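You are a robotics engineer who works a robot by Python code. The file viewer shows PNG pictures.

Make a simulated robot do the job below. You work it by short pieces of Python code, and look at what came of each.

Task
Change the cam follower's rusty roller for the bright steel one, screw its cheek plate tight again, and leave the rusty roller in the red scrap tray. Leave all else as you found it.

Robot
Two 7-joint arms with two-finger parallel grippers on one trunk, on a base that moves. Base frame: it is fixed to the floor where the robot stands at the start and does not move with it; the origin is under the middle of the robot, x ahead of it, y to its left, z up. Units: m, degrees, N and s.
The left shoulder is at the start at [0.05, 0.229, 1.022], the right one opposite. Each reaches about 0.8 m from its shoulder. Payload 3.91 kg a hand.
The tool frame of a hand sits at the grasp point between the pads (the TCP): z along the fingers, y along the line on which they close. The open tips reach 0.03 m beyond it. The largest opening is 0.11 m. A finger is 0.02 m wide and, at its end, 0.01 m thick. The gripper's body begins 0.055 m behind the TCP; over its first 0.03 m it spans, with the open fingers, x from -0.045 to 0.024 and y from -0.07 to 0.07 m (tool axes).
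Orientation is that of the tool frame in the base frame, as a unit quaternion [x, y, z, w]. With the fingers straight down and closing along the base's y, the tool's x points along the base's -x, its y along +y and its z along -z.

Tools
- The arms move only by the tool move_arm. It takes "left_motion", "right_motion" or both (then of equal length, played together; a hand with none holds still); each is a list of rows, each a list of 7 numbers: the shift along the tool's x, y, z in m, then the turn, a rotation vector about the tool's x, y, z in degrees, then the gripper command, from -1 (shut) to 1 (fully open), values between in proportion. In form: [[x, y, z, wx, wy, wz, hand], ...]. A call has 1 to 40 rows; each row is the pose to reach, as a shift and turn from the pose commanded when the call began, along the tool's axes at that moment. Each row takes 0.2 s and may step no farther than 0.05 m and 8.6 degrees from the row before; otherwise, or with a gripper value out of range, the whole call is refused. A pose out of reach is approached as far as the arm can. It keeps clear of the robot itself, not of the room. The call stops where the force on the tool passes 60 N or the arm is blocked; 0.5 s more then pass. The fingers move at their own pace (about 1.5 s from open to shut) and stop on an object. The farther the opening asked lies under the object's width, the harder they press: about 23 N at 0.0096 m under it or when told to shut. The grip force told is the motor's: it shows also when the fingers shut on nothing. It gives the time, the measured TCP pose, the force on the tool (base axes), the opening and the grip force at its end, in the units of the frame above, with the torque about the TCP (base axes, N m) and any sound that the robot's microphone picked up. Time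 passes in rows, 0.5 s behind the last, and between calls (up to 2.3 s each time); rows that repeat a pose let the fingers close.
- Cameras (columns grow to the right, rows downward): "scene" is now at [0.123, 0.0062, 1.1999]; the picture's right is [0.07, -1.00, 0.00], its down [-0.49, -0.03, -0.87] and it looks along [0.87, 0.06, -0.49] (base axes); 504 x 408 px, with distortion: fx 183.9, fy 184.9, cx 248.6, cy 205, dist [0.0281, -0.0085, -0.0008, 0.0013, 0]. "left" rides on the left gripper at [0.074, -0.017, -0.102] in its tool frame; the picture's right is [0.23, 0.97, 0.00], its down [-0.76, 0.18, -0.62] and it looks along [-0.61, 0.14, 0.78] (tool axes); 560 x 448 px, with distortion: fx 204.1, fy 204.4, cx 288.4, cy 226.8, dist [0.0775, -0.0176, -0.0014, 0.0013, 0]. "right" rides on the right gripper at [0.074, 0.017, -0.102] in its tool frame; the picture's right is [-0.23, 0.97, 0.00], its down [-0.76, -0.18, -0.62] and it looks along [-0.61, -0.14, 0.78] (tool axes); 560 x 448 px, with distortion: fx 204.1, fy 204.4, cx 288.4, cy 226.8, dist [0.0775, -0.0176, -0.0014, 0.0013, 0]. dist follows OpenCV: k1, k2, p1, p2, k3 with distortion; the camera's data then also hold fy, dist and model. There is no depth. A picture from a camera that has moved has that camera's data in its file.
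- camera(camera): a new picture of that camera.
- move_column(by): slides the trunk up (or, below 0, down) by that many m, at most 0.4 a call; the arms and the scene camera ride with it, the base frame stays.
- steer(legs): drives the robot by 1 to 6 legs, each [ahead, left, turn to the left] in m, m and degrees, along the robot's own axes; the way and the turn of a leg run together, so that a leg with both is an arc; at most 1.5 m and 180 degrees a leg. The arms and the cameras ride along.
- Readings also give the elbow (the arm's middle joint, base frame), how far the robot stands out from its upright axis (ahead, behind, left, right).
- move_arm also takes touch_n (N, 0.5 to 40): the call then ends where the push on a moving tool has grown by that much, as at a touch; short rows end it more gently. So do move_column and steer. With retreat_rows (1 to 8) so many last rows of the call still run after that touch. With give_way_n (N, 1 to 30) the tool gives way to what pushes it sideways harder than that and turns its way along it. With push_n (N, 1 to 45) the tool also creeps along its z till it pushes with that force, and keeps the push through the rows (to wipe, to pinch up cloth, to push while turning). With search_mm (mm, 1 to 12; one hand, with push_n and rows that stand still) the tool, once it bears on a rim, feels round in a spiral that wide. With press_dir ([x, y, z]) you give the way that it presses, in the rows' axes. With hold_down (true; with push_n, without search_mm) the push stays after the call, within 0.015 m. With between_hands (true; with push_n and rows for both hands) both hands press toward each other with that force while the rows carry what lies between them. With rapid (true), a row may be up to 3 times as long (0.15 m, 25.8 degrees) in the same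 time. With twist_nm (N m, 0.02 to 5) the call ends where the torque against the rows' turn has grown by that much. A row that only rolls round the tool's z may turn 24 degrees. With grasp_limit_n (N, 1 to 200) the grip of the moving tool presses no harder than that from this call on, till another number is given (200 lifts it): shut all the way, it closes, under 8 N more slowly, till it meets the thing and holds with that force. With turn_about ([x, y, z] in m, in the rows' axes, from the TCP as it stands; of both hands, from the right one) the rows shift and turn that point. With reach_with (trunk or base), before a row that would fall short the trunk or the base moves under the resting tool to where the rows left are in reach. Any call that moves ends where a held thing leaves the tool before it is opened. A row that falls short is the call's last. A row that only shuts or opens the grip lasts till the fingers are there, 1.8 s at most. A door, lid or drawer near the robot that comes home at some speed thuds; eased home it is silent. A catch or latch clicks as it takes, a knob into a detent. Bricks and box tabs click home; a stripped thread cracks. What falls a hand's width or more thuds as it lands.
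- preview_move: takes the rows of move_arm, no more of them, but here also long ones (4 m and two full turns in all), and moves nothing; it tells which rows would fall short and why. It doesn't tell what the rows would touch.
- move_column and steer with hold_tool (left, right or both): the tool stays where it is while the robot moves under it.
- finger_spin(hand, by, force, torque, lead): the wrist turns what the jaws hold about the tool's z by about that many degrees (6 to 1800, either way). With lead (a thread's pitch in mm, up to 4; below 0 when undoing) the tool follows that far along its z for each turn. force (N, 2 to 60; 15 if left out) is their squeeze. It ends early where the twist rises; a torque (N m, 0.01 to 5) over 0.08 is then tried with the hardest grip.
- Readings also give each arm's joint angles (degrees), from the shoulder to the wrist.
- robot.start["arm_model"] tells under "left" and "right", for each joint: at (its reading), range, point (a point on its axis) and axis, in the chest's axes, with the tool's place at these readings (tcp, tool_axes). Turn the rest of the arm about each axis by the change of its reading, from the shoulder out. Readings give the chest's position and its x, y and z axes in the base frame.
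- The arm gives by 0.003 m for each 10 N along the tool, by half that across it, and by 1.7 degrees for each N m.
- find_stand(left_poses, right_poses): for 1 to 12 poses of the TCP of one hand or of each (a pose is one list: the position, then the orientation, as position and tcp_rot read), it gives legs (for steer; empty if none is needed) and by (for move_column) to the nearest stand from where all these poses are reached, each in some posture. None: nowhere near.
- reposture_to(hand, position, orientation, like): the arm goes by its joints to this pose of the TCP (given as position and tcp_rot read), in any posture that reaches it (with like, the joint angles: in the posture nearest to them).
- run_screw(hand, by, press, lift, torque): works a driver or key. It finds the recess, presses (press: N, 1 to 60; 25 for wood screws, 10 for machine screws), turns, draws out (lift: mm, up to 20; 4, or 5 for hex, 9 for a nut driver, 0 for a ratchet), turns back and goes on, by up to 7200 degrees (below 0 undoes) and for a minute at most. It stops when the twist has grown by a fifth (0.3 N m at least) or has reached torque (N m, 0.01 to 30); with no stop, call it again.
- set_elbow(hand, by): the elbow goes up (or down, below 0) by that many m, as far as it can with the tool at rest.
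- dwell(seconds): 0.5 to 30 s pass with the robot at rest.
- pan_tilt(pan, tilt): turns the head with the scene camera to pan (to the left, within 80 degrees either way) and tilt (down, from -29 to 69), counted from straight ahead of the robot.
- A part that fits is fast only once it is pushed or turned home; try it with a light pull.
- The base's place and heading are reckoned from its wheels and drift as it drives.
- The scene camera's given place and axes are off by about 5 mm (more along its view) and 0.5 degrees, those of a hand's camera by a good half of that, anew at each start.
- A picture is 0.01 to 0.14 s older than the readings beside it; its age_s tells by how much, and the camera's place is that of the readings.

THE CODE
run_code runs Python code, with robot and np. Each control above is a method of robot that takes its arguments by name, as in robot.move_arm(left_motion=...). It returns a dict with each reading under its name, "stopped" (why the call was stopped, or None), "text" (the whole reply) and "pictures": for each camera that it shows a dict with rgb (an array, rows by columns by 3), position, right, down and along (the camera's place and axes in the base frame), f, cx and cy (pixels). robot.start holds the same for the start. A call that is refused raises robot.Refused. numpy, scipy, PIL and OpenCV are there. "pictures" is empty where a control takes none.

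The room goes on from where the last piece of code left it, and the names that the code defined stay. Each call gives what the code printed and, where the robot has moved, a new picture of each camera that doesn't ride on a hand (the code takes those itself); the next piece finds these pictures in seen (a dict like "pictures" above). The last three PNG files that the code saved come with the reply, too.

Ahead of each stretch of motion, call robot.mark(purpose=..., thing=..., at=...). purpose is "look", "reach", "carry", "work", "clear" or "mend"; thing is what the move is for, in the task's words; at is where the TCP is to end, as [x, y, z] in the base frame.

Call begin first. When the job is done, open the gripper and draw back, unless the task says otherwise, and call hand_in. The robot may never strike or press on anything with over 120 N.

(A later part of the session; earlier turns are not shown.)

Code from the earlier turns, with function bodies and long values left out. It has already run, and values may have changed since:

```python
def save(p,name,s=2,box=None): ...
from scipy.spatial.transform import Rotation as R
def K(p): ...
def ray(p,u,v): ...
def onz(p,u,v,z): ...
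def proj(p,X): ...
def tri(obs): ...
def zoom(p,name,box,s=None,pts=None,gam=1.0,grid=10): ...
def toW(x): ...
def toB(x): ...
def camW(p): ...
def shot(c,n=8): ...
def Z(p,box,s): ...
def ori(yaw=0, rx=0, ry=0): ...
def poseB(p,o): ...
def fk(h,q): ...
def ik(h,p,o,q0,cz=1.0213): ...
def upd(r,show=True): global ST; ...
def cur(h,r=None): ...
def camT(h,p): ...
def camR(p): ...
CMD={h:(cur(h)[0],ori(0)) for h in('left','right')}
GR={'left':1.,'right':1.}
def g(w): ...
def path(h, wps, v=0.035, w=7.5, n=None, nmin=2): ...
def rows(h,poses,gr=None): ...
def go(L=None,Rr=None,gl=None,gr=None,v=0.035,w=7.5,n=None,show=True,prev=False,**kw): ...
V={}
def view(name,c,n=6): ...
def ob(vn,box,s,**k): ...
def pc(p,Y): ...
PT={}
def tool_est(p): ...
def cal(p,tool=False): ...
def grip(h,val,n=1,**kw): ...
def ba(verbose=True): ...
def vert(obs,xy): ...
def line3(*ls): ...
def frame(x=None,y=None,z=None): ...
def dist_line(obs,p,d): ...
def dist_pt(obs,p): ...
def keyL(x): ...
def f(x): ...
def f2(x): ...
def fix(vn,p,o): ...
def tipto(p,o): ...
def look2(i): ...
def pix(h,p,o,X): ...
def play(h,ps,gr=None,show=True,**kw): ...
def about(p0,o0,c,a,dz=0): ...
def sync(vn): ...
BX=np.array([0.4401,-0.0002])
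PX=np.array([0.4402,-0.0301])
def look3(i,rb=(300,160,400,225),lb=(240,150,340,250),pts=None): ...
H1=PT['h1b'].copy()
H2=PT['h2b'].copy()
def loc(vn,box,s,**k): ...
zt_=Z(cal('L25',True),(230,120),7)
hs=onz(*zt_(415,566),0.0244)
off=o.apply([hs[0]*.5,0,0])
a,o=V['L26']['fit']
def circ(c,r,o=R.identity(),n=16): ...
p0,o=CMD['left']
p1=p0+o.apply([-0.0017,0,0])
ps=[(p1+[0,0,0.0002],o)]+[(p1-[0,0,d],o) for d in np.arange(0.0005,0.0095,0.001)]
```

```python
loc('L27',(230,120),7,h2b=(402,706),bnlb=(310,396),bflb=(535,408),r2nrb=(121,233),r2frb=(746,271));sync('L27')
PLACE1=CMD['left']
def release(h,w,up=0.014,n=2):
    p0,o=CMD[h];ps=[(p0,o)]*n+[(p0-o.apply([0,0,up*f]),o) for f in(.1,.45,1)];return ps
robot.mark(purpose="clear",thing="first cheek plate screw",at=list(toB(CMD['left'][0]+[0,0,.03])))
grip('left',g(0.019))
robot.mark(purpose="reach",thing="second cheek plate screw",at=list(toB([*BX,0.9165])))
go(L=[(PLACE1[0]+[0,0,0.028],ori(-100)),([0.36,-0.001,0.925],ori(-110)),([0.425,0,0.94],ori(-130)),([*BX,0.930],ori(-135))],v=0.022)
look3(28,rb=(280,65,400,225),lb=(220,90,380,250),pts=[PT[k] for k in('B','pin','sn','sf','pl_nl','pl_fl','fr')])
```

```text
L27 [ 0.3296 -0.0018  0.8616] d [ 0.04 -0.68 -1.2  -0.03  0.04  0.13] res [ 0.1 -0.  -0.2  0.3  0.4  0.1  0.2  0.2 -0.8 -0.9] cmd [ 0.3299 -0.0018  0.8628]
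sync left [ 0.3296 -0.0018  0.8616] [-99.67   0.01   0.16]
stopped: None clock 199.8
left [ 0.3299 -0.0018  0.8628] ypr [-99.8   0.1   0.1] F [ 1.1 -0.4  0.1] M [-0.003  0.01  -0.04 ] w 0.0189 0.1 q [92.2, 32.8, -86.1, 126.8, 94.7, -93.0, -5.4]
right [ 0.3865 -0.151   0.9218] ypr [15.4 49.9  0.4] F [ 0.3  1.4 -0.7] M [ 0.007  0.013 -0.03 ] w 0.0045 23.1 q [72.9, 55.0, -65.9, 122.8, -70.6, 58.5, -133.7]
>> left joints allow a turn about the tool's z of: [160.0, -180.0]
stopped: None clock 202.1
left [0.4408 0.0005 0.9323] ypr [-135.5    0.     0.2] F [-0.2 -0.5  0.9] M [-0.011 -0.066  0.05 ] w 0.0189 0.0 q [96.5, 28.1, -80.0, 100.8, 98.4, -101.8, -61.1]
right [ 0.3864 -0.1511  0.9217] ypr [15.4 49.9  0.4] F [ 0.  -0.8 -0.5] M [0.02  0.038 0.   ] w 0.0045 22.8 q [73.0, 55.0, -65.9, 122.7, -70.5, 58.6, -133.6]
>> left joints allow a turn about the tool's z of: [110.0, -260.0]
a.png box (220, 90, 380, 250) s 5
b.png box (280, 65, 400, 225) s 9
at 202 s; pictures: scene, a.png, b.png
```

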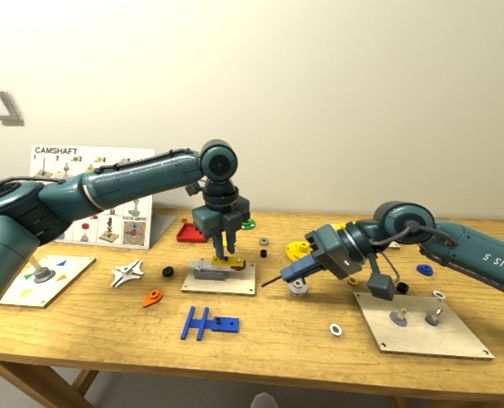

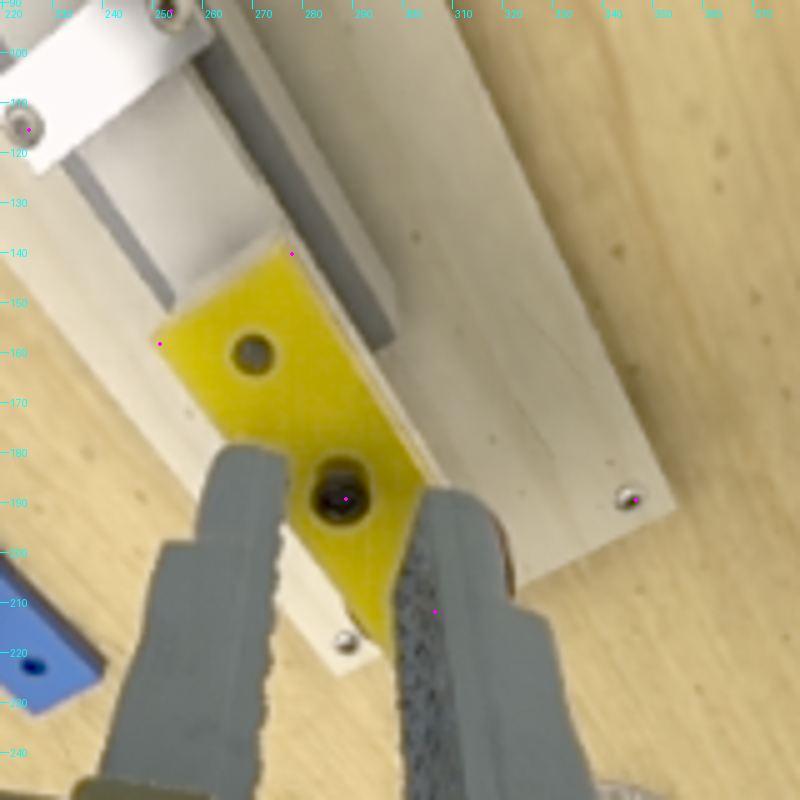

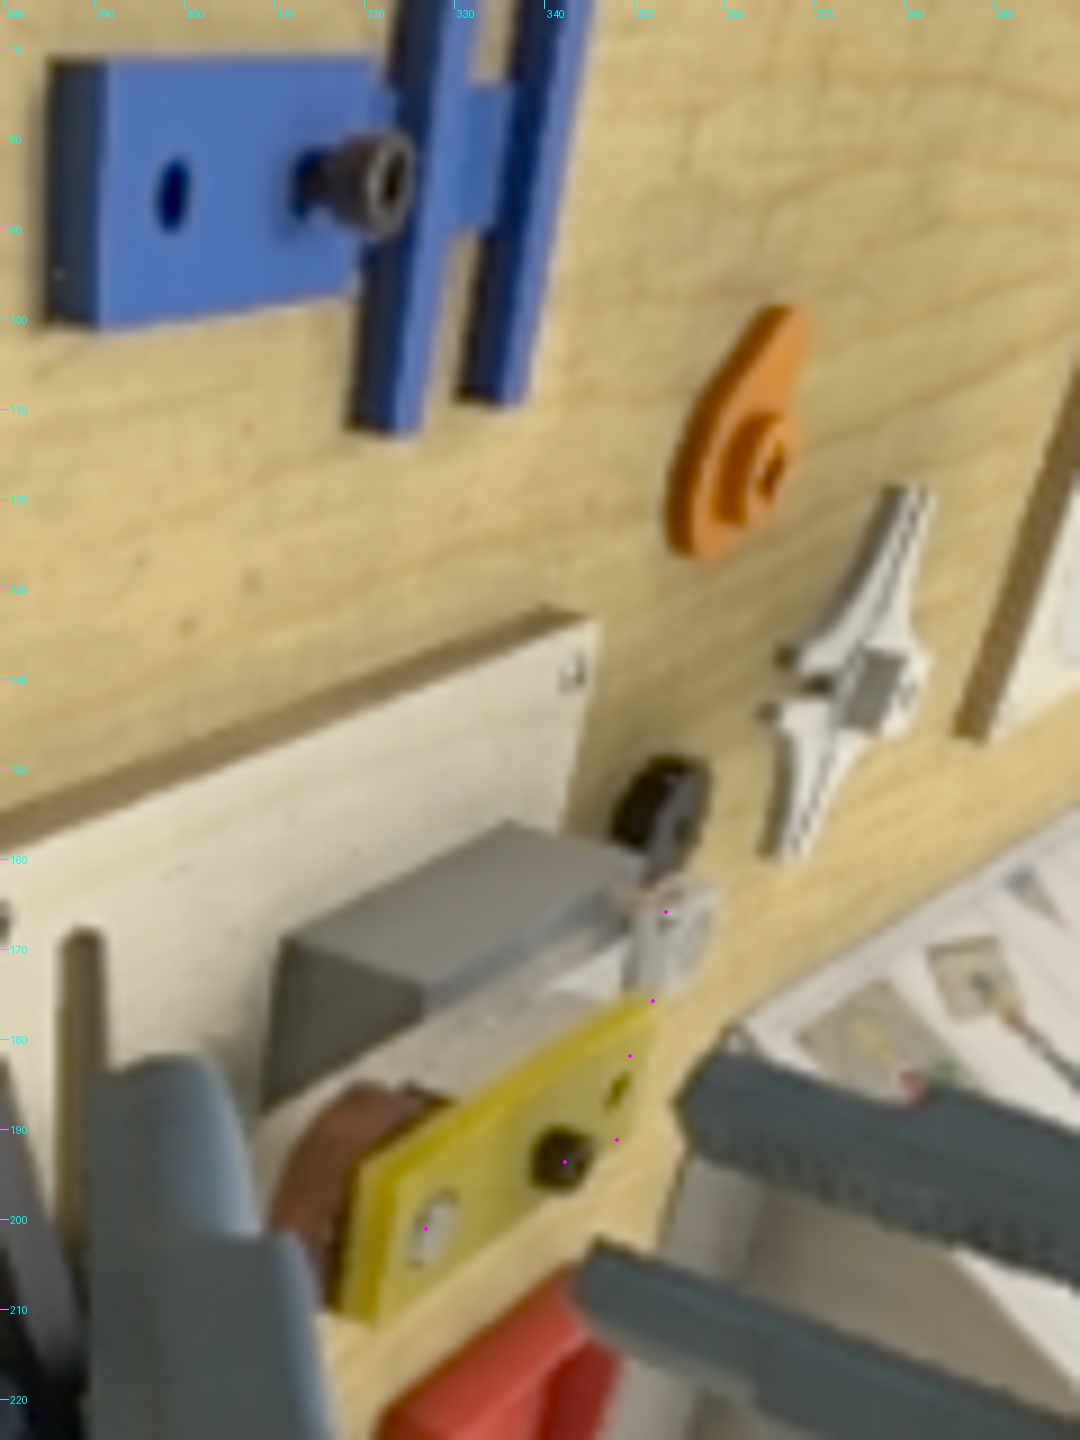

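```python
loc('L28',(220,90),5,sn=(22,127),fr=(629,498),nr=(347,642),h2b=(33,665),pl_fl=(286,248),pl_nl=(153,339))
print(onz(*Z(cal('L28'),(220,90),5)(340,497),0.8913),onz(*Z(cal('L28'),(220,90),5)(254,354),0.8846));sync('L28')
go(L=[([*BX,0.924],ori(-135)),([*BX,0.9165],ori(-135))],v=0.007,touch_n=6)
robot.mark(purpose="work",thing="second cheek plate screw",at=list(toB([*BX,0.922])))
upd(robot.finger_spin(hand='left',by=-1800,lead=-1.0));CMD['left']=cur('left')
GR['left']=-1 if ST['left_gripper_force']>5 else g(ST['left_gripper_width'])
look3(29,lb=(220,110,360,250))
```

```text
L28 [0.441  0.0001 0.9323] d [ 0.57 -0.88  0.57  0.   -0.09  0.05] res [-0.  -0.4  0.3 -0.1 -0.2 -0.2  0.3  0.1 -0.2  0.4  0.1  0.2] cmd [ 0.4401 -0.0002  0.93  ]
[ 0.4401 -0.0003  0.8913] [0.4398 0.0238 0.8846]
sync left [0.441  0.0001 0.9323] [-135.28    0.03    0.09]
stopped: None clock 203.2
left [ 0.4393 -0.0009  0.9161] ypr [-135.    0.    0.] F [ 0.8  0.4 -0.1] M [-0.01  -0.003 -0.03 ] w 0.0189 0.0 q [94.9, 28.4, -80.8, 102.0, 96.7, -100.4, -60.5]
right [ 0.3864 -0.151   0.9218] ypr [15.4 49.9  0.4] F [-0.2  0.6 -0.4] M [ 0.013  0.025 -0.03 ] w 0.0045 22.8 q [73.0, 55.0, -65.9, 122.7, -70.5, 58.6, -133.6]
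>> left joints allow a turn about the tool's z of: [110.0, -230.0]
stopped: it has come off its thread and is still held clock 241.9
left [ 0.4409 -0.0003  0.924 ] ypr [75.8  0.2  0.2] F [ 0.5 -0.3 -1.1] M [-0.015  0.016  0.   ] w 0.0088 14.4 q [84.8, 25.3, -66.6, 101.2, 89.5, -111.8, 150.7]
right [ 0.3865 -0.151   0.9218] ypr [15.4 49.9  0.4] F [ 0.4  0.2 -1.2] M [ 0.028 -0.023  0.04 ] w 0.0045 23.2 q [73.1, 54.9, -65.8, 122.7, -70.5, 58.7, -133.6]
>> fingers rolled: -1110.0
>> strokes: 7
>> stopped: it has come off its thread and is still held
a.png box (220, 110, 360, 250) s 6
b.png box (300, 160, 400, 225) s 11
at 242 s; pictures: scene, a.png, b.png
```

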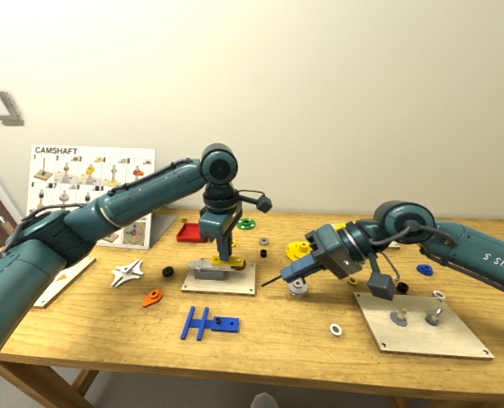

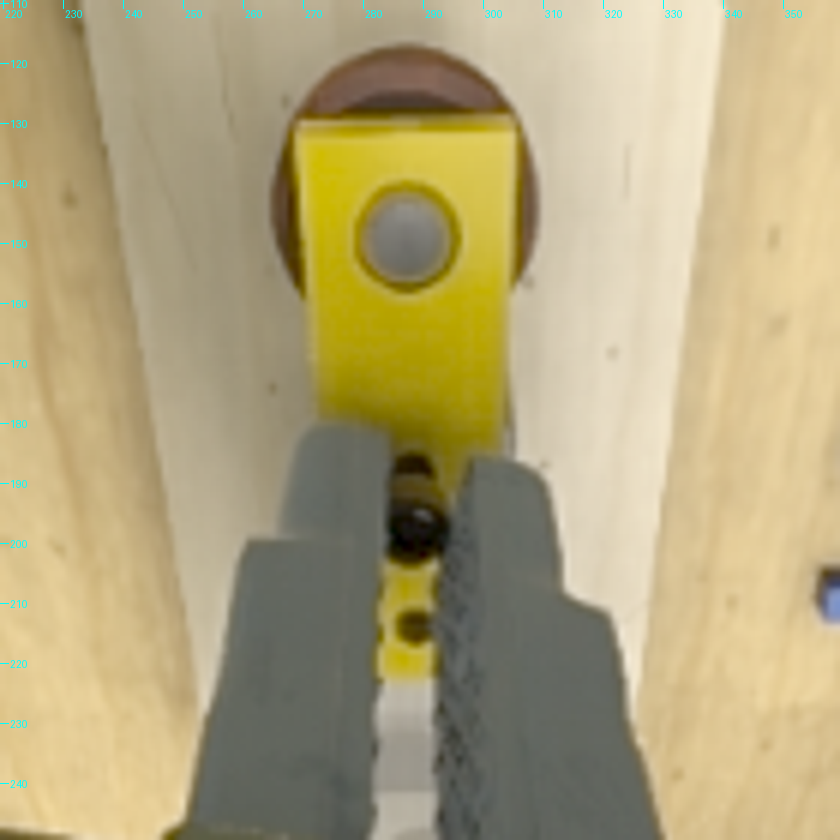

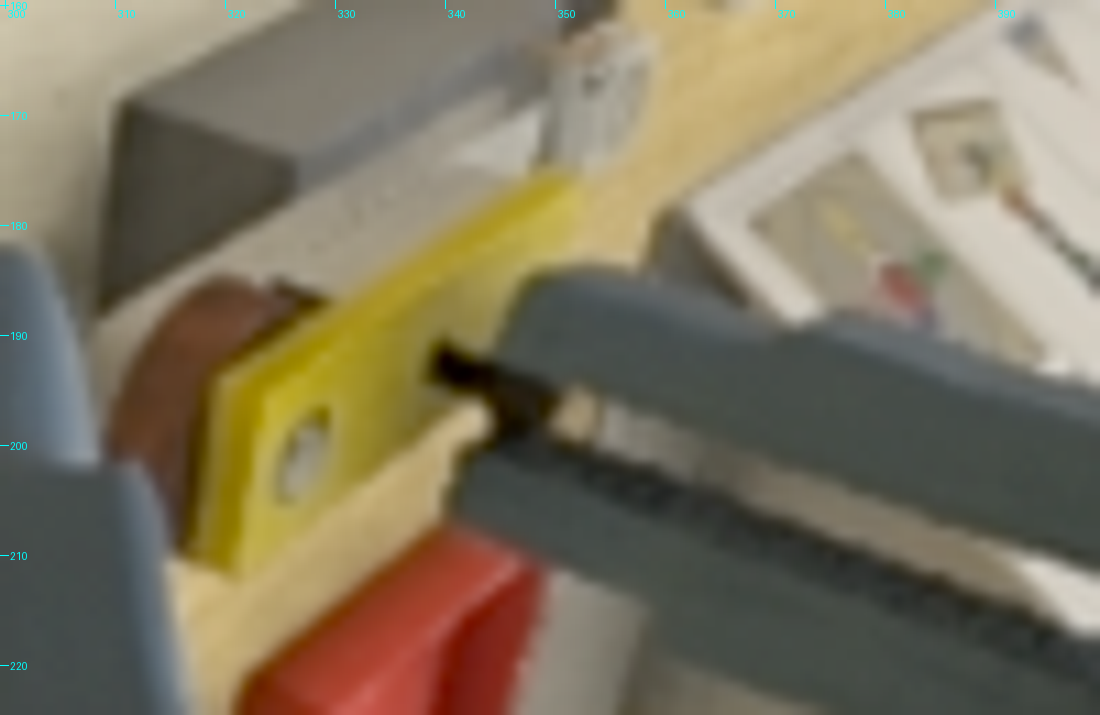

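```python
loc('L29',(220,110),6,pin=(407,238),pl_fr=(297,130),pl_nr=(518,128));sync('L29')
robot.mark(purpose="carry",thing="second cheek plate screw",at=list(toB(H2+[0,0,0.035])))
p0,o0=CMD['left'];assert GR['left']==-1
go(L=[(p0+[0,0,0.010],o0)],v=0.004,grasp_limit_n=15,show=False)
go(L=[([0.425,-0.004,0.94],ori(50)),(H2+[0.035,0.008,0.095],ori(-40)),(H2+[0,0,0.06],ori(-100)),(H2+[0,0,0.048],ori(-100))],v=0.02,w=8)
a,o=CMD['left'];print(toW(ST['left_elbow']))
look3(30,rb=(280,65,350,105),lb=(240,125,340,225),pts=[H1,H2,a+o.apply([0,0,.041]),a+o.apply([0,0,.025])]+[PT[k] for k in('bnrb','bnlb','bfrb','bflb')])
```

```text
L29 [0.4406 0.0004 0.9237] d [-0.09 -0.48 -0.25 -0.01 -0.01  0.07] res [ 0.6  0.1 -0.1  0.5 -0.3 -1.3] cmd [ 0.4409 -0.0003  0.924 ]
sync left [0.4406 0.0004 0.9237] [75.9   0.14  0.14]
stopped: None clock 248.3
left [ 0.3313 -0.0296  0.8751] ypr [-100.    -0.1   -0.1] F [-0.2  0.   0.1] M [-0.013 -0.025 -0.03 ] w 0.0088 14.3 q [89.7, 26.4, -80.9, 123.2, 94.7, -97.7, -2.8]
right [ 0.3865 -0.151   0.9217] ypr [15.4 49.9  0.4] F [ 0.2  0.3 -0.3] M [-0.015  0.016 -0.03 ] w 0.0045 23.0 q [73.4, 55.0, -66.3, 122.7, -70.3, 58.4, -133.7]
>> left joints allow a turn about the tool's z of: [170.0, -170.0]
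[0.3474 0.267  1.0225]
a.png box (240, 125, 340, 225) s 9
b.png box (280, 65, 350, 105) s 15
at 248 s; pictures: scene, a.png, b.png
```

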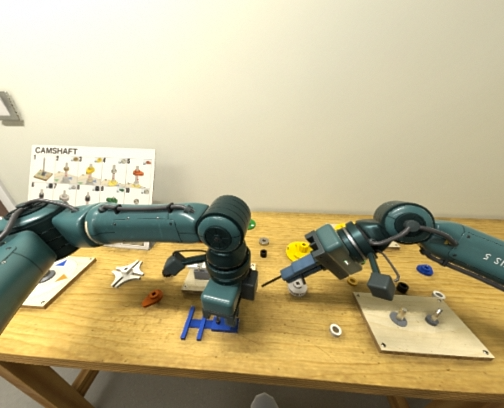

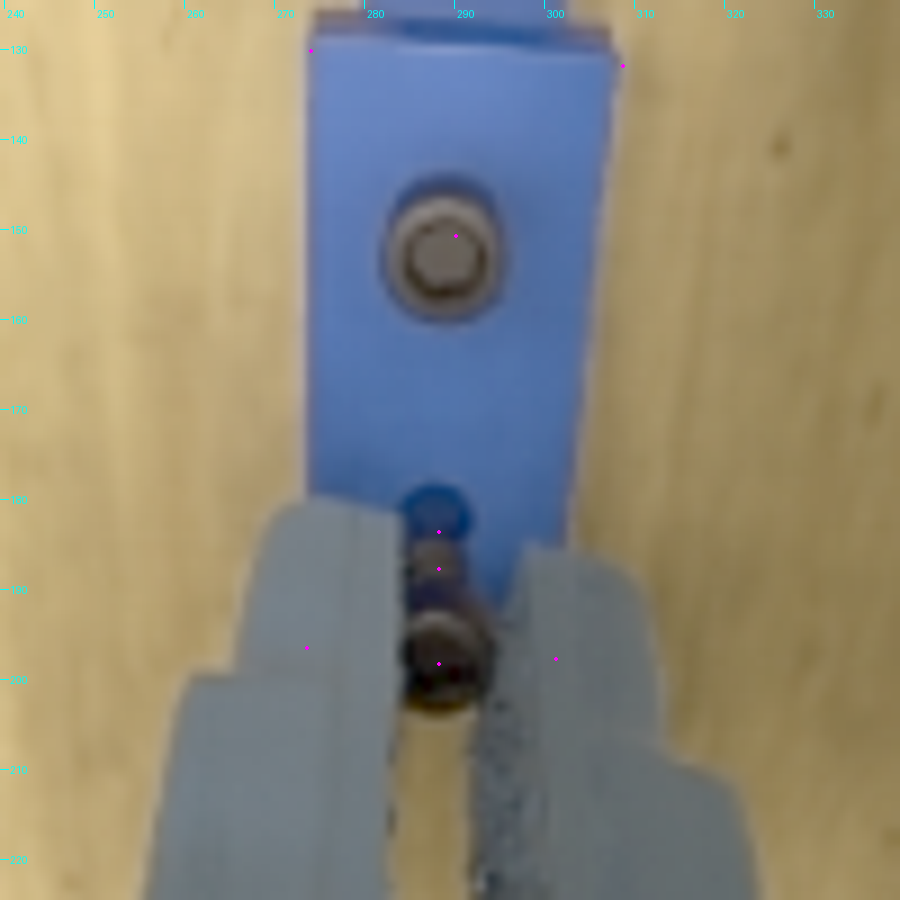

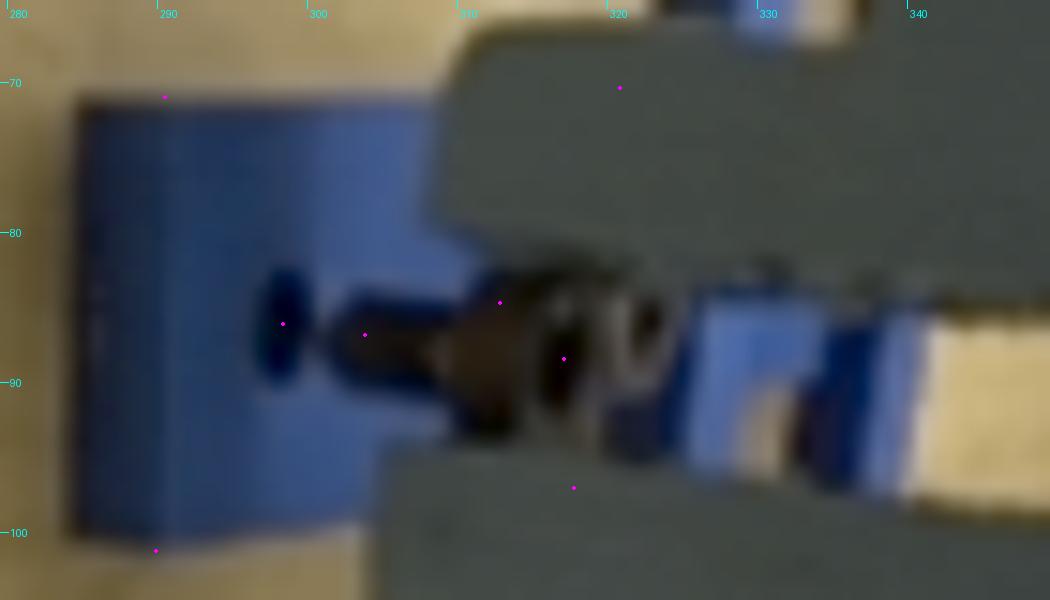

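```python
loc('L30',(240,125),9,h2b=(436,518),bnlb=(308,33),bflb=(617,55))
zl=Z(cal('L30'),(240,125),9);zr=Z(cal('R30'),(280,65),15)
hd,e=tri([zl(437,662),zr(560,368)]);tp,e2=tri([zl(435,567),zr(355,343)]);hl,e3=tri([zl(436,518),zr(284,325)]);print(hd,e,tp,e2,hl,e3)
a,o=V['L30']['fit'];print(o.inv().apply(hd-a),o.inv().apply(tp-a));sync('L30')
d=hl-tp;print(d);d[2]=0
if np.linalg.norm(d)<0.003:
    p0,o=CMD['left'];p1=p0+d
    ps=[(p0+d*.6-[0,0,.0005],o),(p1-[0,0,.0012],o)]+[(p1-[0,0,z],o) for z in np.arange(0.002,tp[2]-hl[2]+0.0085,0.0011)]
    play('left',ps,touch_n=2.5)
    look3(31,rb=(280,65,350,105),lb=(240,125,340,225))
```

```text
L30 [ 0.3305 -0.0295  0.8758] d [ 0.37 -0.72  1.04 -0.01 -0.    0.02] res [-0.   0.1 -0.1  0.4  0.2 -0.4] cmd [ 0.3302 -0.0275  0.8768]
[ 0.3305 -0.0285  0.8521] [array([0.1, 0. ]), array([ 0. , -0.1])] [ 0.3304 -0.0286  0.8358] [array([0.2, 0. ]), array([ 0. , -0.2])] [ 0.3303 -0.0274  0.8288] [array([-0., -0.]), array([-0.,  0.])]
[ 0.0011 -0.0002  0.0236] [ 0.0009 -0.0003  0.04  ]
sync left [ 0.3305 -0.0295  0.8758] [-99.94  -0.04  -0.04]
[-0.0002  0.0012 -0.007 ]
stopped: stopped in row 15 (left hand): the force on the tool changed by as much as was asked; the commanded pose now lies on the row's line, as far along as the tool got clock 251.8
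left [ 0.3298 -0.0269  0.8647] ypr [-99.9  -0.1  -0.1] F [1.  0.2 0.6] M [-0.007 -0.013  0.01 ] w 0.0088 14.7 q [88.5, 27.0, -82.5, 123.8, 92.6, -96.4, -2.9]
right [ 0.3865 -0.151   0.9217] ypr [15.4 49.9  0.4] F [ 0.3 -0.1  0. ] M [0.004 0.022 0.04 ] w 0.0045 22.5 q [73.0, 55.1, -66.5, 122.8, -70.6, 58.2, -133.9]
>> left joints allow a turn about the tool's z of: [160.0, -170.0]
>> stopped in row 15 (left hand): the force on the tool changed by as much as was asked; the commanded pose now lies on the row's line, as far along as the tool got
a.png box (240, 125, 340, 225) s 9
b.png box (280, 65, 350, 105) s 15
at 252 s; pictures: scene, a.png, b.png
```

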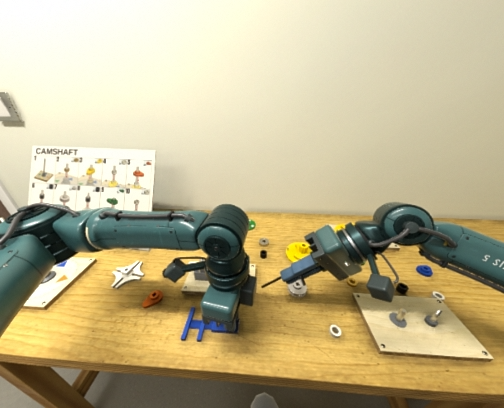

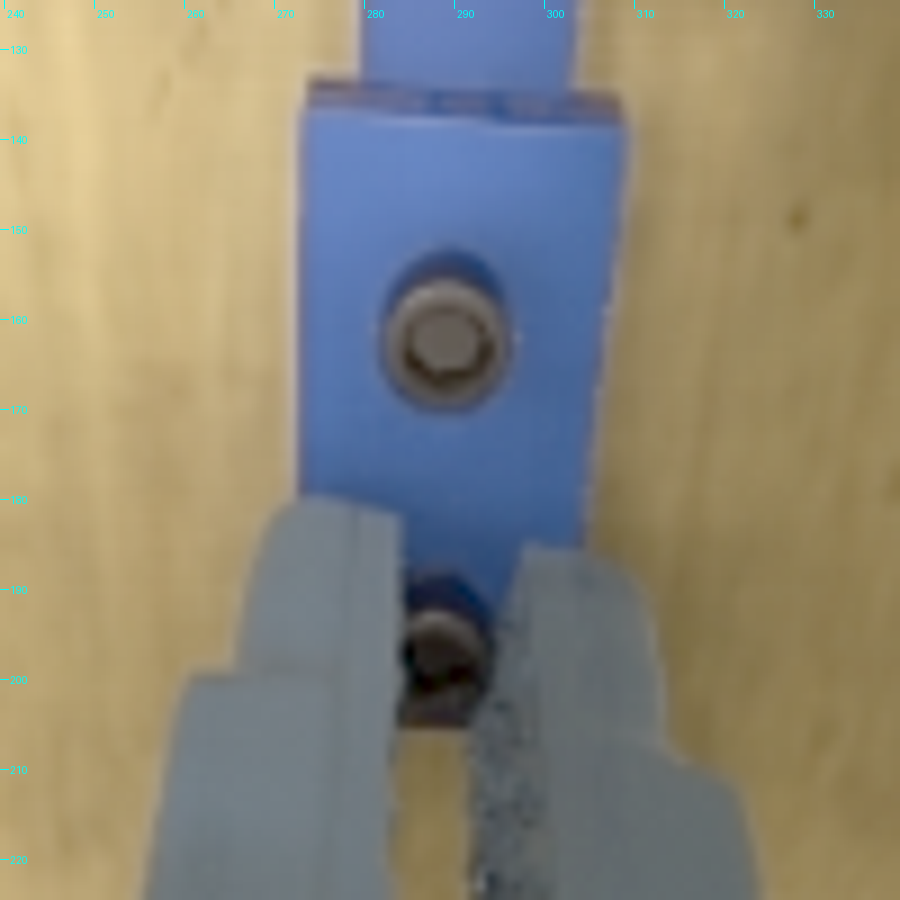

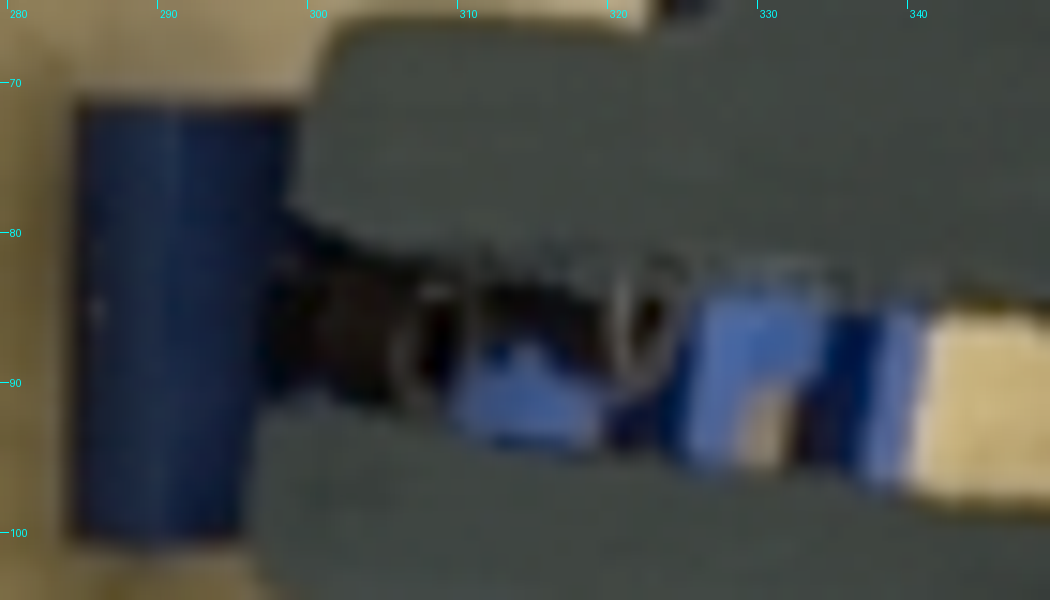

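```python
PLACE2=CMD['left']
robot.mark(purpose="clear",thing="second cheek plate screw",at=list(toB(CMD['left'][0]+[0,0,.03])))
grip('left',g(0.019))
PG=np.array([0.4402,-0.005,0.908])
robot.mark(purpose="reach",thing="cheek plate",at=list(toB(PG)))
go(L=[(PLACE2[0]+[0,0,0.028],ori(-100)),([0.36,-0.02,0.925],ori(-96)),([0.425,-0.008,0.938],ori(-90)),(PG+[0,0,0.018],ori(-90))],v=0.022,gl=g(0.038))
look3(32,rb=(280,65,400,225),lb=(230,90,350,250),pts=[PT[k] for k in('pin','sn','sf','pl_nl','pl_fl','fr')])
```

```text
stopped: None clock 252.3
left [ 0.3298 -0.0269  0.8647] ypr [-99.9  -0.1  -0.1] F [ 0.1  0.4 -0.1] M [ 0.013 -0.007  0.03 ] w 0.019 0.2 q [88.4, 27.0, -82.5, 123.8, 92.6, -96.4, -2.9]
right [ 0.3865 -0.151   0.9218] ypr [15.4 49.9  0.4] F [-0.3  0.9 -0.8] M [ 0.    0.   -0.01] w 0.0045 22.9 q [73.0, 55.1, -66.5, 122.8, -70.6, 58.2, -133.9]
>> left joints allow a turn about the tool's z of: [160.0, -170.0]
stopped: None clock 254.4
left [ 0.4413 -0.0042  0.9265] ypr [-90.5   0.    0. ] F [-0.5  0.  -1.5] M [-0.01  -0.003 -0.01 ] w 0.0376 0.1 q [96.8, 27.7, -81.8, 100.8, 98.2, -99.9, -16.0]
right [ 0.3866 -0.151   0.9218] ypr [15.4 49.9  0.4] F [-0.6  0.5 -0.2] M [0.029 0.009 0.   ] w 0.0045 23.1 q [73.1, 55.1, -66.4, 122.8, -70.5, 58.2, -133.9]
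>> left joints allow a turn about the tool's z of: [150.0, -190.0]
a.png box (230, 90, 350, 250) s 7
b.png box (280, 65, 400, 225) s 9
at 254 s; pictures: scene, a.png, b.png
```

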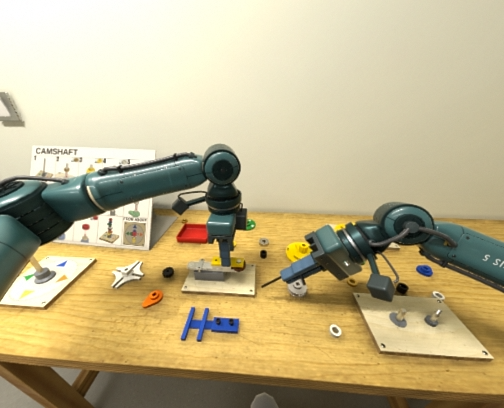

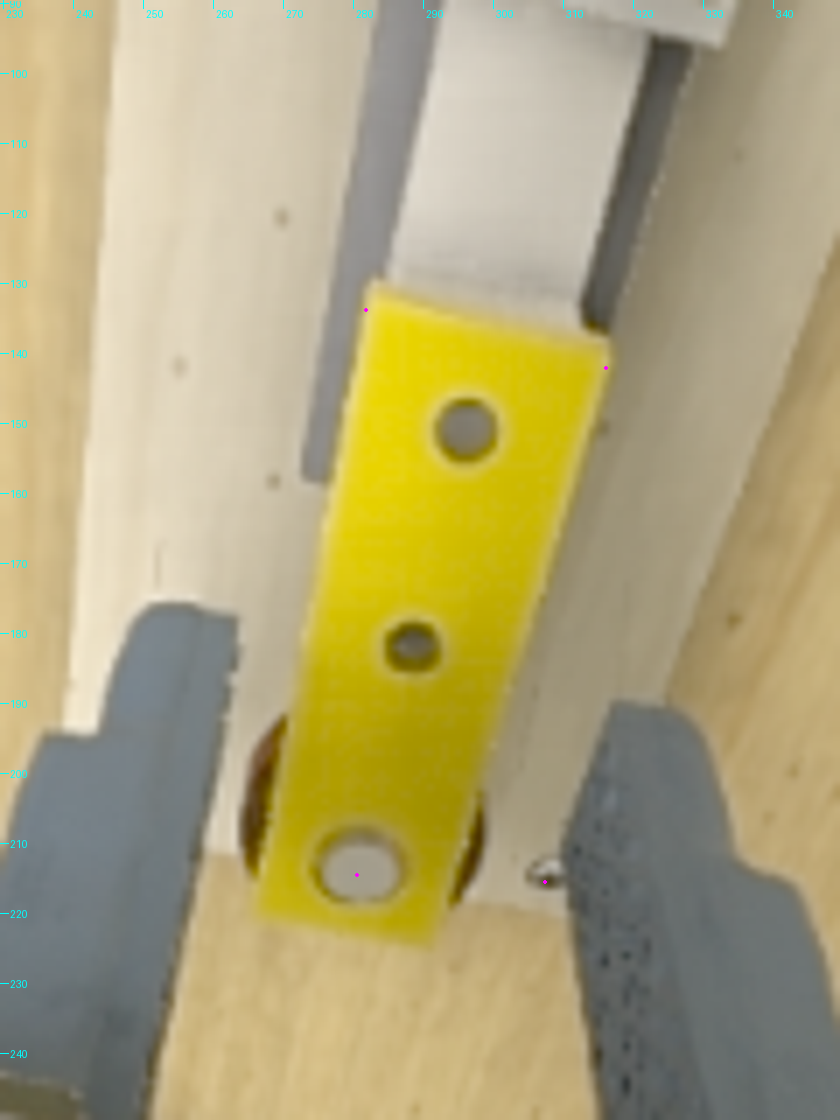

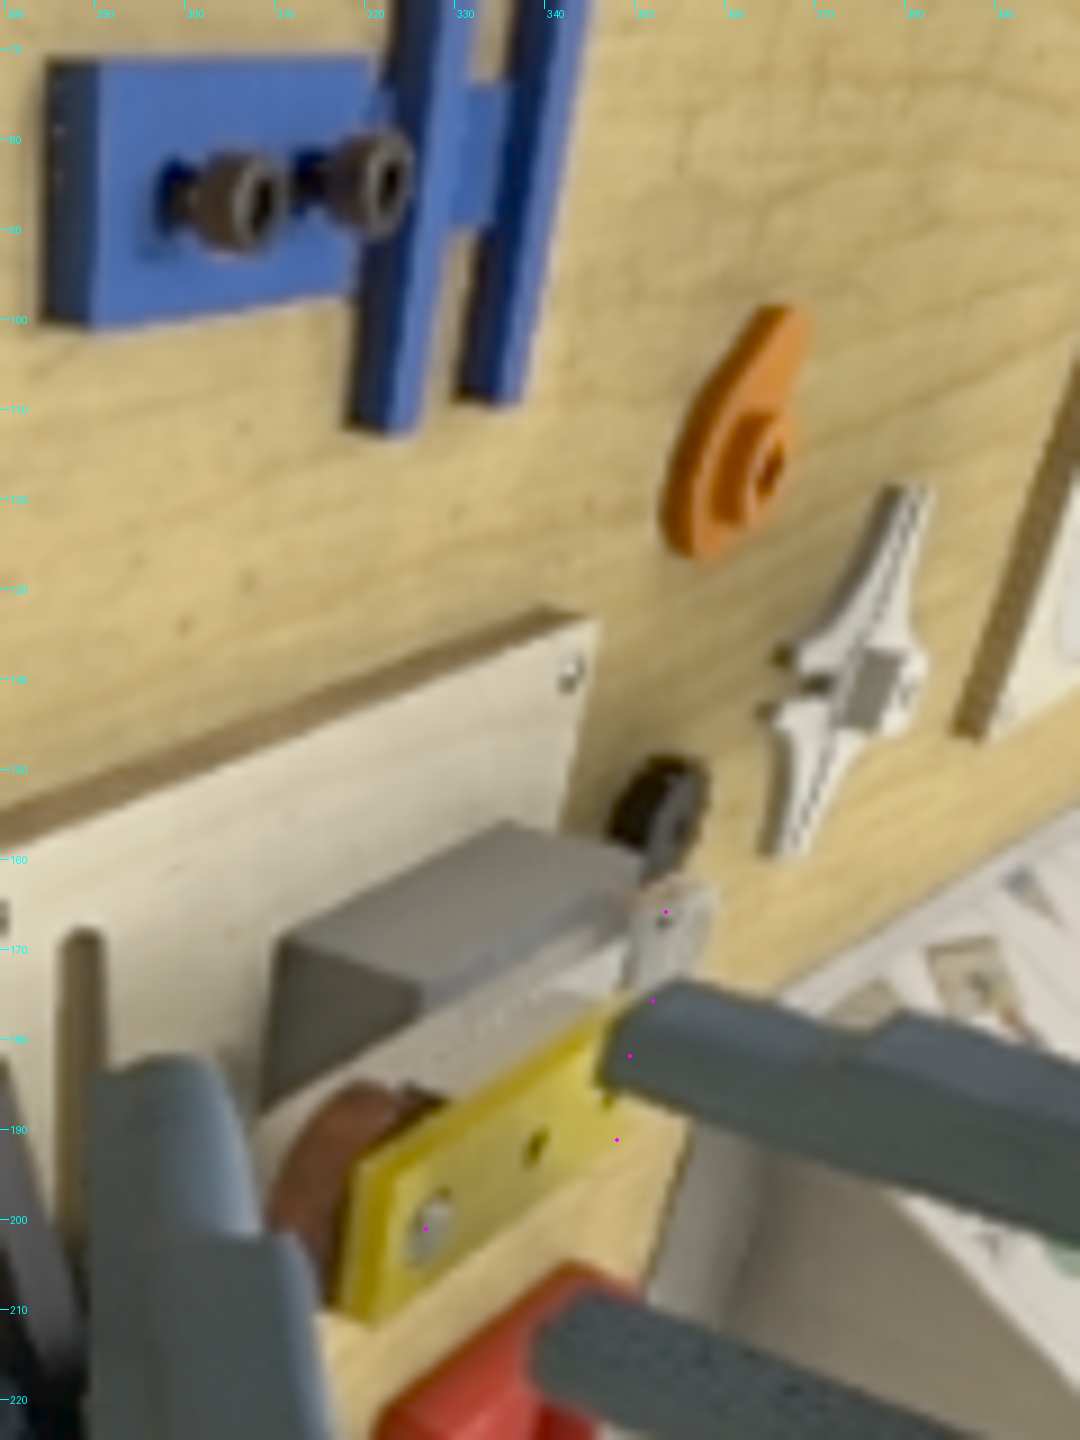

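```python
loc('L32',(230,90),7,pin=(359,870),fr=(547,873),pl_nl=(366,298),pl_fl=(611,357),pl_nr=(255,917),pl_fr=(433,947))
zl=Z(cal('L32'),(230,90),7);print(onz(*zl(466,430),0.8846),onz(*zl(413,647),0.8846));sync('L32')
go(L=[(PG+[0,0,0.009],ori(-90)),(PG,ori(-90))],v=0.007,show=False)
grip('left',-1,grasp_limit_n=20)
view('L33','left');view('R33','right');V['R33']['fit']=V['R19']['fit']
zoom(cal('L33'),'c.png',(230,90,350,250),6,gam=.7,pts=[PT[k] for k in('pin','sn','sf','pl_nl','pl_fl','fr')])
RAIL=np.array([0.3305,0.0453,0.8288+0.908-0.8796])
robot.mark(purpose="carry",thing="cheek plate",at=list(toB(RAIL)))
go(L=[(PG+[0,0,0.012],ori(-90))],v=0.004,touch_n=6)
if not ST['stopped']:
    go(L=[(PG+[-0.02,0.008,0.022],ori(-90)),(RAIL+[0.035,-0.012,0.06],ori(-90)),(RAIL+[0,0,0.028],ori(-90)),(RAIL+[0,0,0.014],ori(-90))],v=0.02)
    look3(34,rb=(280,55,400,225),lb=(220,90,370,250),pts=[PT[k] for k in('r1nr','r1fr','r2nrb','r2frb')])
```

```text
L32 [ 0.4411 -0.005   0.9261] d [-0.1  -0.85  0.53 -0.07 -0.03 -0.06] res [ 0.  -0.4  0.1  0.3  0.4  0.1 -0.3 -0.  -0.3 -0.2  0.1  0.6] cmd [ 0.4402 -0.005   0.926 ]
[0.4402 0.0238 0.8846] [ 0.4403 -0.0003  0.8846]
sync left [ 0.4411 -0.005   0.9261] [-90.42  -0.14  -0.  ]
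stopped: None clock 256.5
left [ 0.4404 -0.0051  0.9083] ypr [-90.5   0.    0. ] F [ 0.6  0.1 -0.5] M [ 0.013 -0.007  0.   ] w 0.0236 18.2 q [94.9, 28.1, -82.8, 102.2, 96.2, -98.2, -15.5]
right [ 0.3865 -0.151   0.9218] ypr [15.4 49.9  0.4] F [-1.  -0.2  0.2] M [-0.022  0.004 -0.03 ] w 0.0045 22.9 q [73.1, 55.1, -66.4, 122.8, -70.5, 58.2, -133.9]
>> left joints allow a turn about the tool's z of: [150.0, -190.0]
c.png box (230, 90, 350, 250) s 6
stopped: None clock 257.8
left [ 0.4391 -0.0054  0.9184] ypr [-90.5   0.    0. ] F [ 0.2  0.5 -0.9] M [-0.004 -0.022  0.02 ] w 0.0236 17.8 q [95.9, 27.8, -81.9, 101.5, 97.3, -99.4, -15.6]
right [ 0.3865 -0.151   0.9218] ypr [15.4 49.9  0.4] F [-0.3  0.5 -0.4] M [0.01  0.003 0.01 ] w 0.0045 23.1 q [73.1, 55.1, -66.4, 122.8, -70.5, 58.2, -133.9]
>> left joints allow a turn about the tool's z of: [150.0, -190.0]
stopped: None clock 260.0
left [0.3299 0.0458 0.871 ] ypr [-90.5  -0.    0.2] F [ 0.2  0.3 -0.1] M [ 0.018 -0.026  0.   ] w 0.0236 17.9 q [91.0, 42.8, -83.2, 130.8, 95.5, -95.0, -2.0]
right [ 0.3865 -0.151   0.9218] ypr [15.4 49.9  0.4] F [-0.4  0.1 -0.5] M [-0.023 -0.028 -0.02 ] w 0.0045 23.1 q [73.1, 55.1, -66.4, 122.8, -70.6, 58.2, -133.9]
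>> left joints allow a turn about the tool's z of: [170.0, -170.0]
a.png box (220, 90, 370, 250) s 6
b.png box (280, 55, 400, 225) s 9
at 260 s; pictures: scene, c.png, a.png, b.png
```

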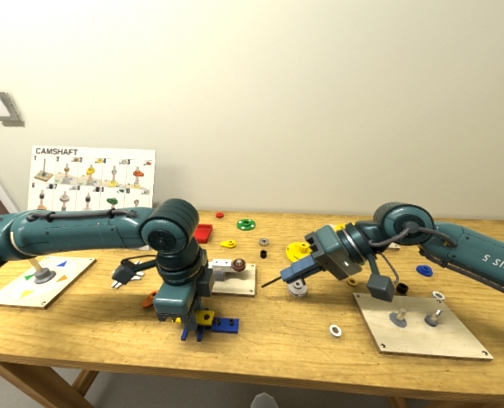

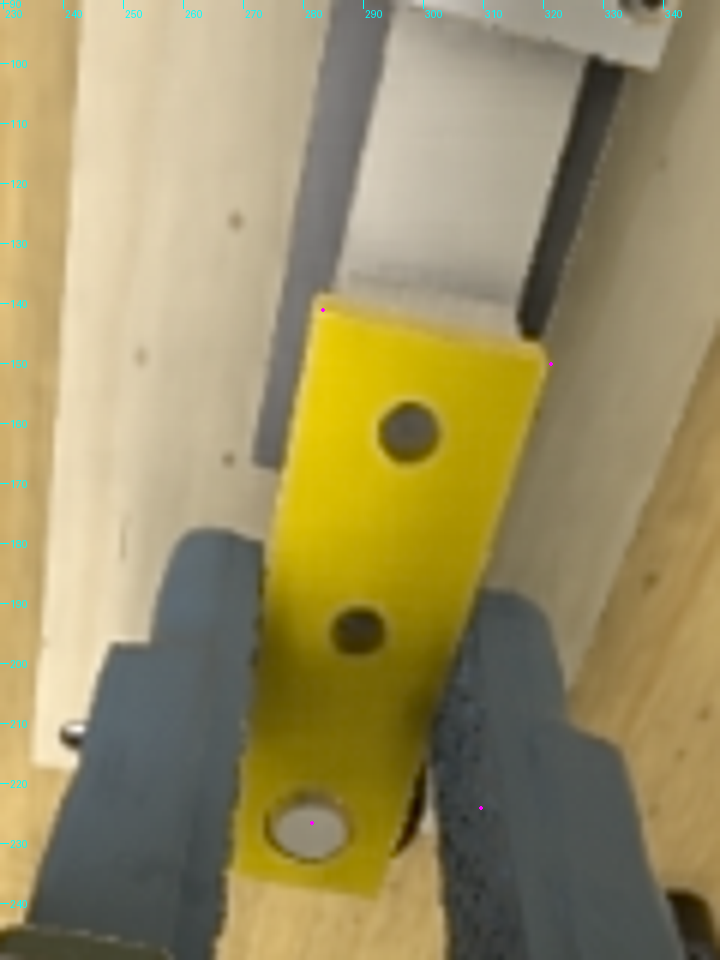

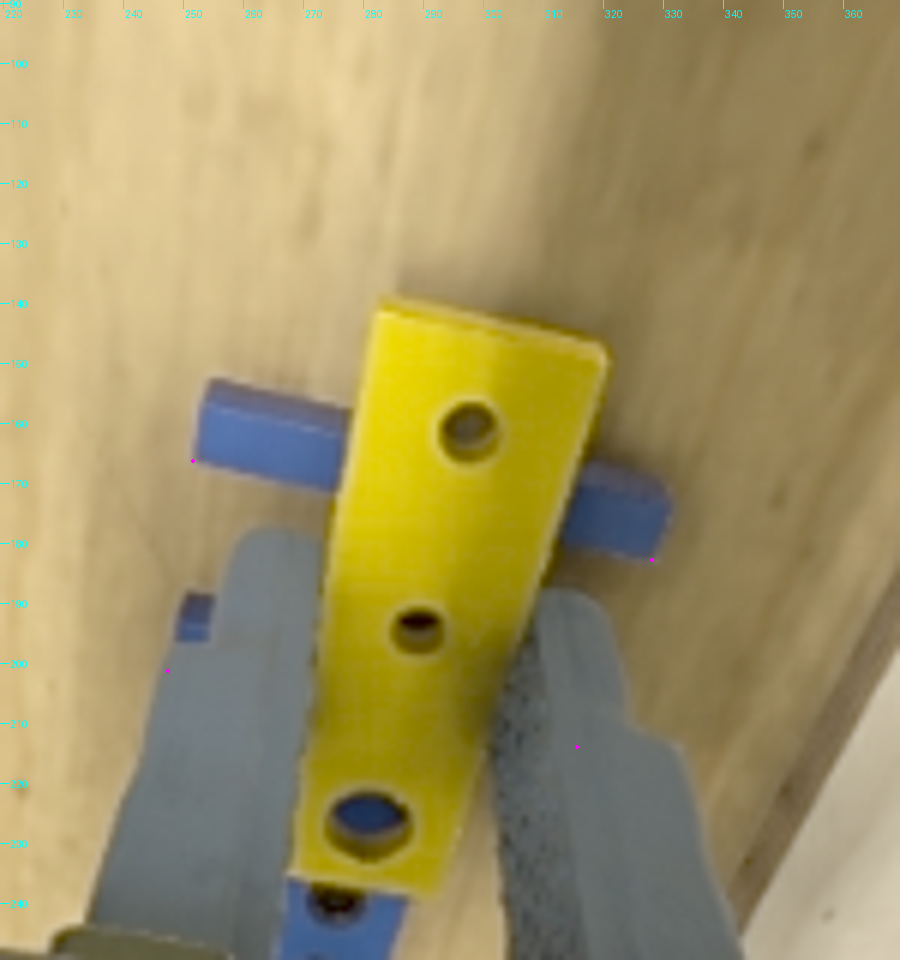

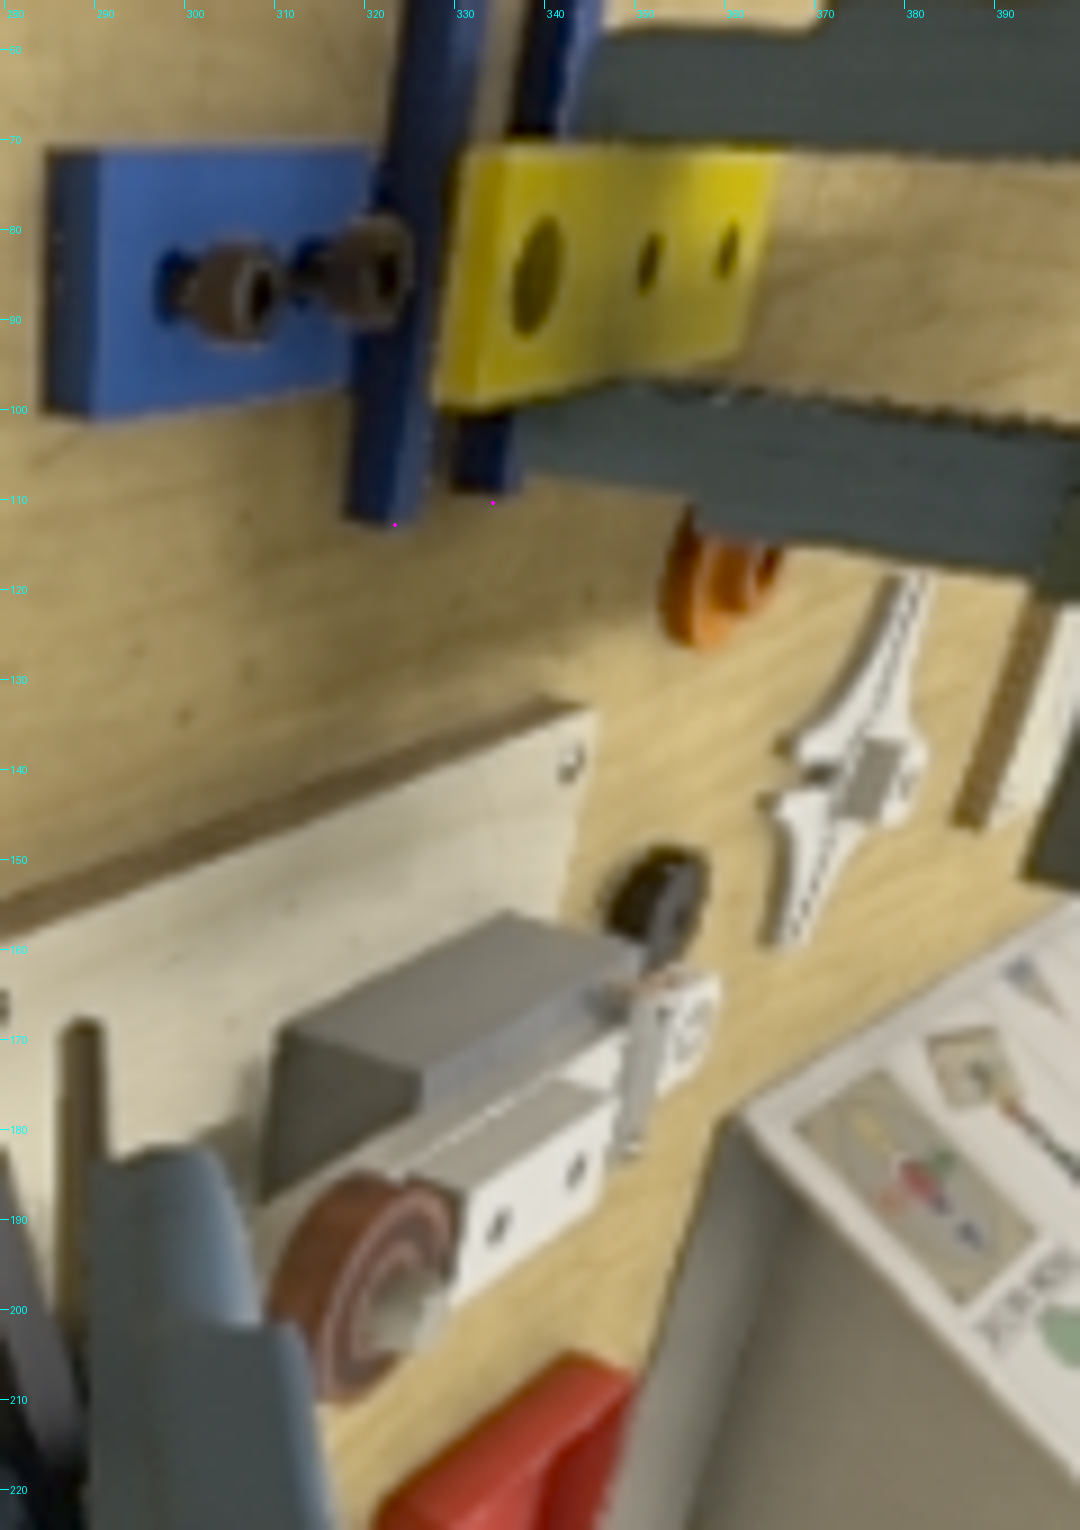

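```python
loc('L34',(220,90),6,r1nr=(194,461),r1fr=(651,561));sync('L34')
o=ori(-90)
ps=[(RAIL+[0,0,z],o) for z in(0.012,0.009,0.006,0.004,0.0025,0.0015,0.0005,-0.0005,-0.0015,-0.0025)]
play('left',ps,touch_n=2.5)
view('L35','left');view('R35','right');V['R35']['fit']=V['R19']['fit']
zoom(cal('R35'),'c.png',(280,55,380,125),9,gam=.6)
if ST['stopped'] and CMD['left'][0][2]<RAIL[2]+0.003:
    sync('L35');PLACE3=CMD['left']
    robot.mark(purpose="clear",thing="cheek plate",at=list(toB(RAIL+[0,0,.03])))
    grip('left',g(0.036))
    RG=np.array([*PX,0.8985])
    robot.mark(purpose="reach",thing="rusty roller",at=list(toB(RG)))
    go(L=[(PLACE3[0]+[0,0,0.028],o),([0.36,0.025,0.92],o),([0.425,-0.02,0.937],o),(RG+[0,0,0.024],o)],v=0.022,gl=g(0.048))
    look3(36,rb=(280,55,400,225),lb=(220,70,370,250),pts=[PT[k] for k in('pin','nr','fr','cnr')])
```

```text
L34 [0.3306 0.0464 0.8704] d [-0.05  0.18  0.33  0.    0.01  0.03] res [-0.1  0.1  0.1 -0.1] cmd [0.3305 0.0453 0.8712]
sync left [0.3306 0.0464 0.8704] [-90.36  -0.09   0.18]
stopped: stopped in row 10 (left hand): the force on the tool changed by as much as was asked; the commanded pose now lies on the row's line, as far along as the tool got clock 262.5
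left [0.3306 0.0453 0.8562] ypr [-90.4  -0.2   0.1] F [0.4 0.8 0.4] M [-0.022  0.004 -0.02 ] w 0.0236 18.5 q [89.4, 42.8, -84.5, 131.1, 93.2, -94.0, -1.8]
right [ 0.3865 -0.151   0.9217] ypr [15.4 49.9  0.4] F [-0.9  0.6 -0.1] M [-0.031  0.032 -0.01 ] w 0.0045 23.2 q [73.1, 55.1, -66.4, 122.8, -70.6, 58.2, -133.9]
>> left joints allow a turn about the tool's z of: [170.0, -170.0]
>> stopped in row 10 (left hand): the force on the tool changed by as much as was asked; the commanded pose now lies on the row's line, as far along as the tool got
c.png box (280, 55, 380, 125) s 9
sync left [0.3303 0.0457 0.8566] [-90.37  -0.15   0.13]
stopped: None clock 263.0
left [0.3306 0.0453 0.8562] ypr [-90.4  -0.2   0.1] F [-1.4 -0.6 -0.8] M [-0.001 -0.032 -0.02 ] w 0.036 0.0 q [89.4, 42.8, -84.5, 131.1, 93.2, -94.0, -1.8]
right [ 0.3865 -0.151   0.9218] ypr [15.4 49.9  0.4] F [-0.6 -0.6 -1.4] M [-0.019 -0.006 -0.03 ] w 0.0045 22.8 q [73.1, 55.1, -66.4, 122.8, -70.6, 58.2, -133.9]
>> left joints allow a turn about the tool's z of: [170.0, -170.0]
stopped: None clock 265.4
left [ 0.4423 -0.0312  0.9226] ypr [-89.7   0.5   0.3] F [ 0.8 -0.3 -0.6] M [ 0.035 -0.01  -0.01 ] w 0.0477 0.1 q [95.7, 22.8, -81.0, 97.9, 97.0, -100.7, -13.6]
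right [ 0.3865 -0.151   0.9218] ypr [15.4 49.9  0.4] F [-0.1 -0.9 -0.7] M [ 0.013  0.025 -0.02 ] w 0.0045 23.2 q [73.1, 55.1, -66.4, 122.8, -70.6, 58.2, -133.9]
>> left joints allow a turn about the tool's z of: [150.0, -190.0]
a.png box (220, 70, 370, 250) s 6
b.png box (280, 55, 400, 225) s 9
at 265 s; pictures: scene, c.png, a.png, b.png
```

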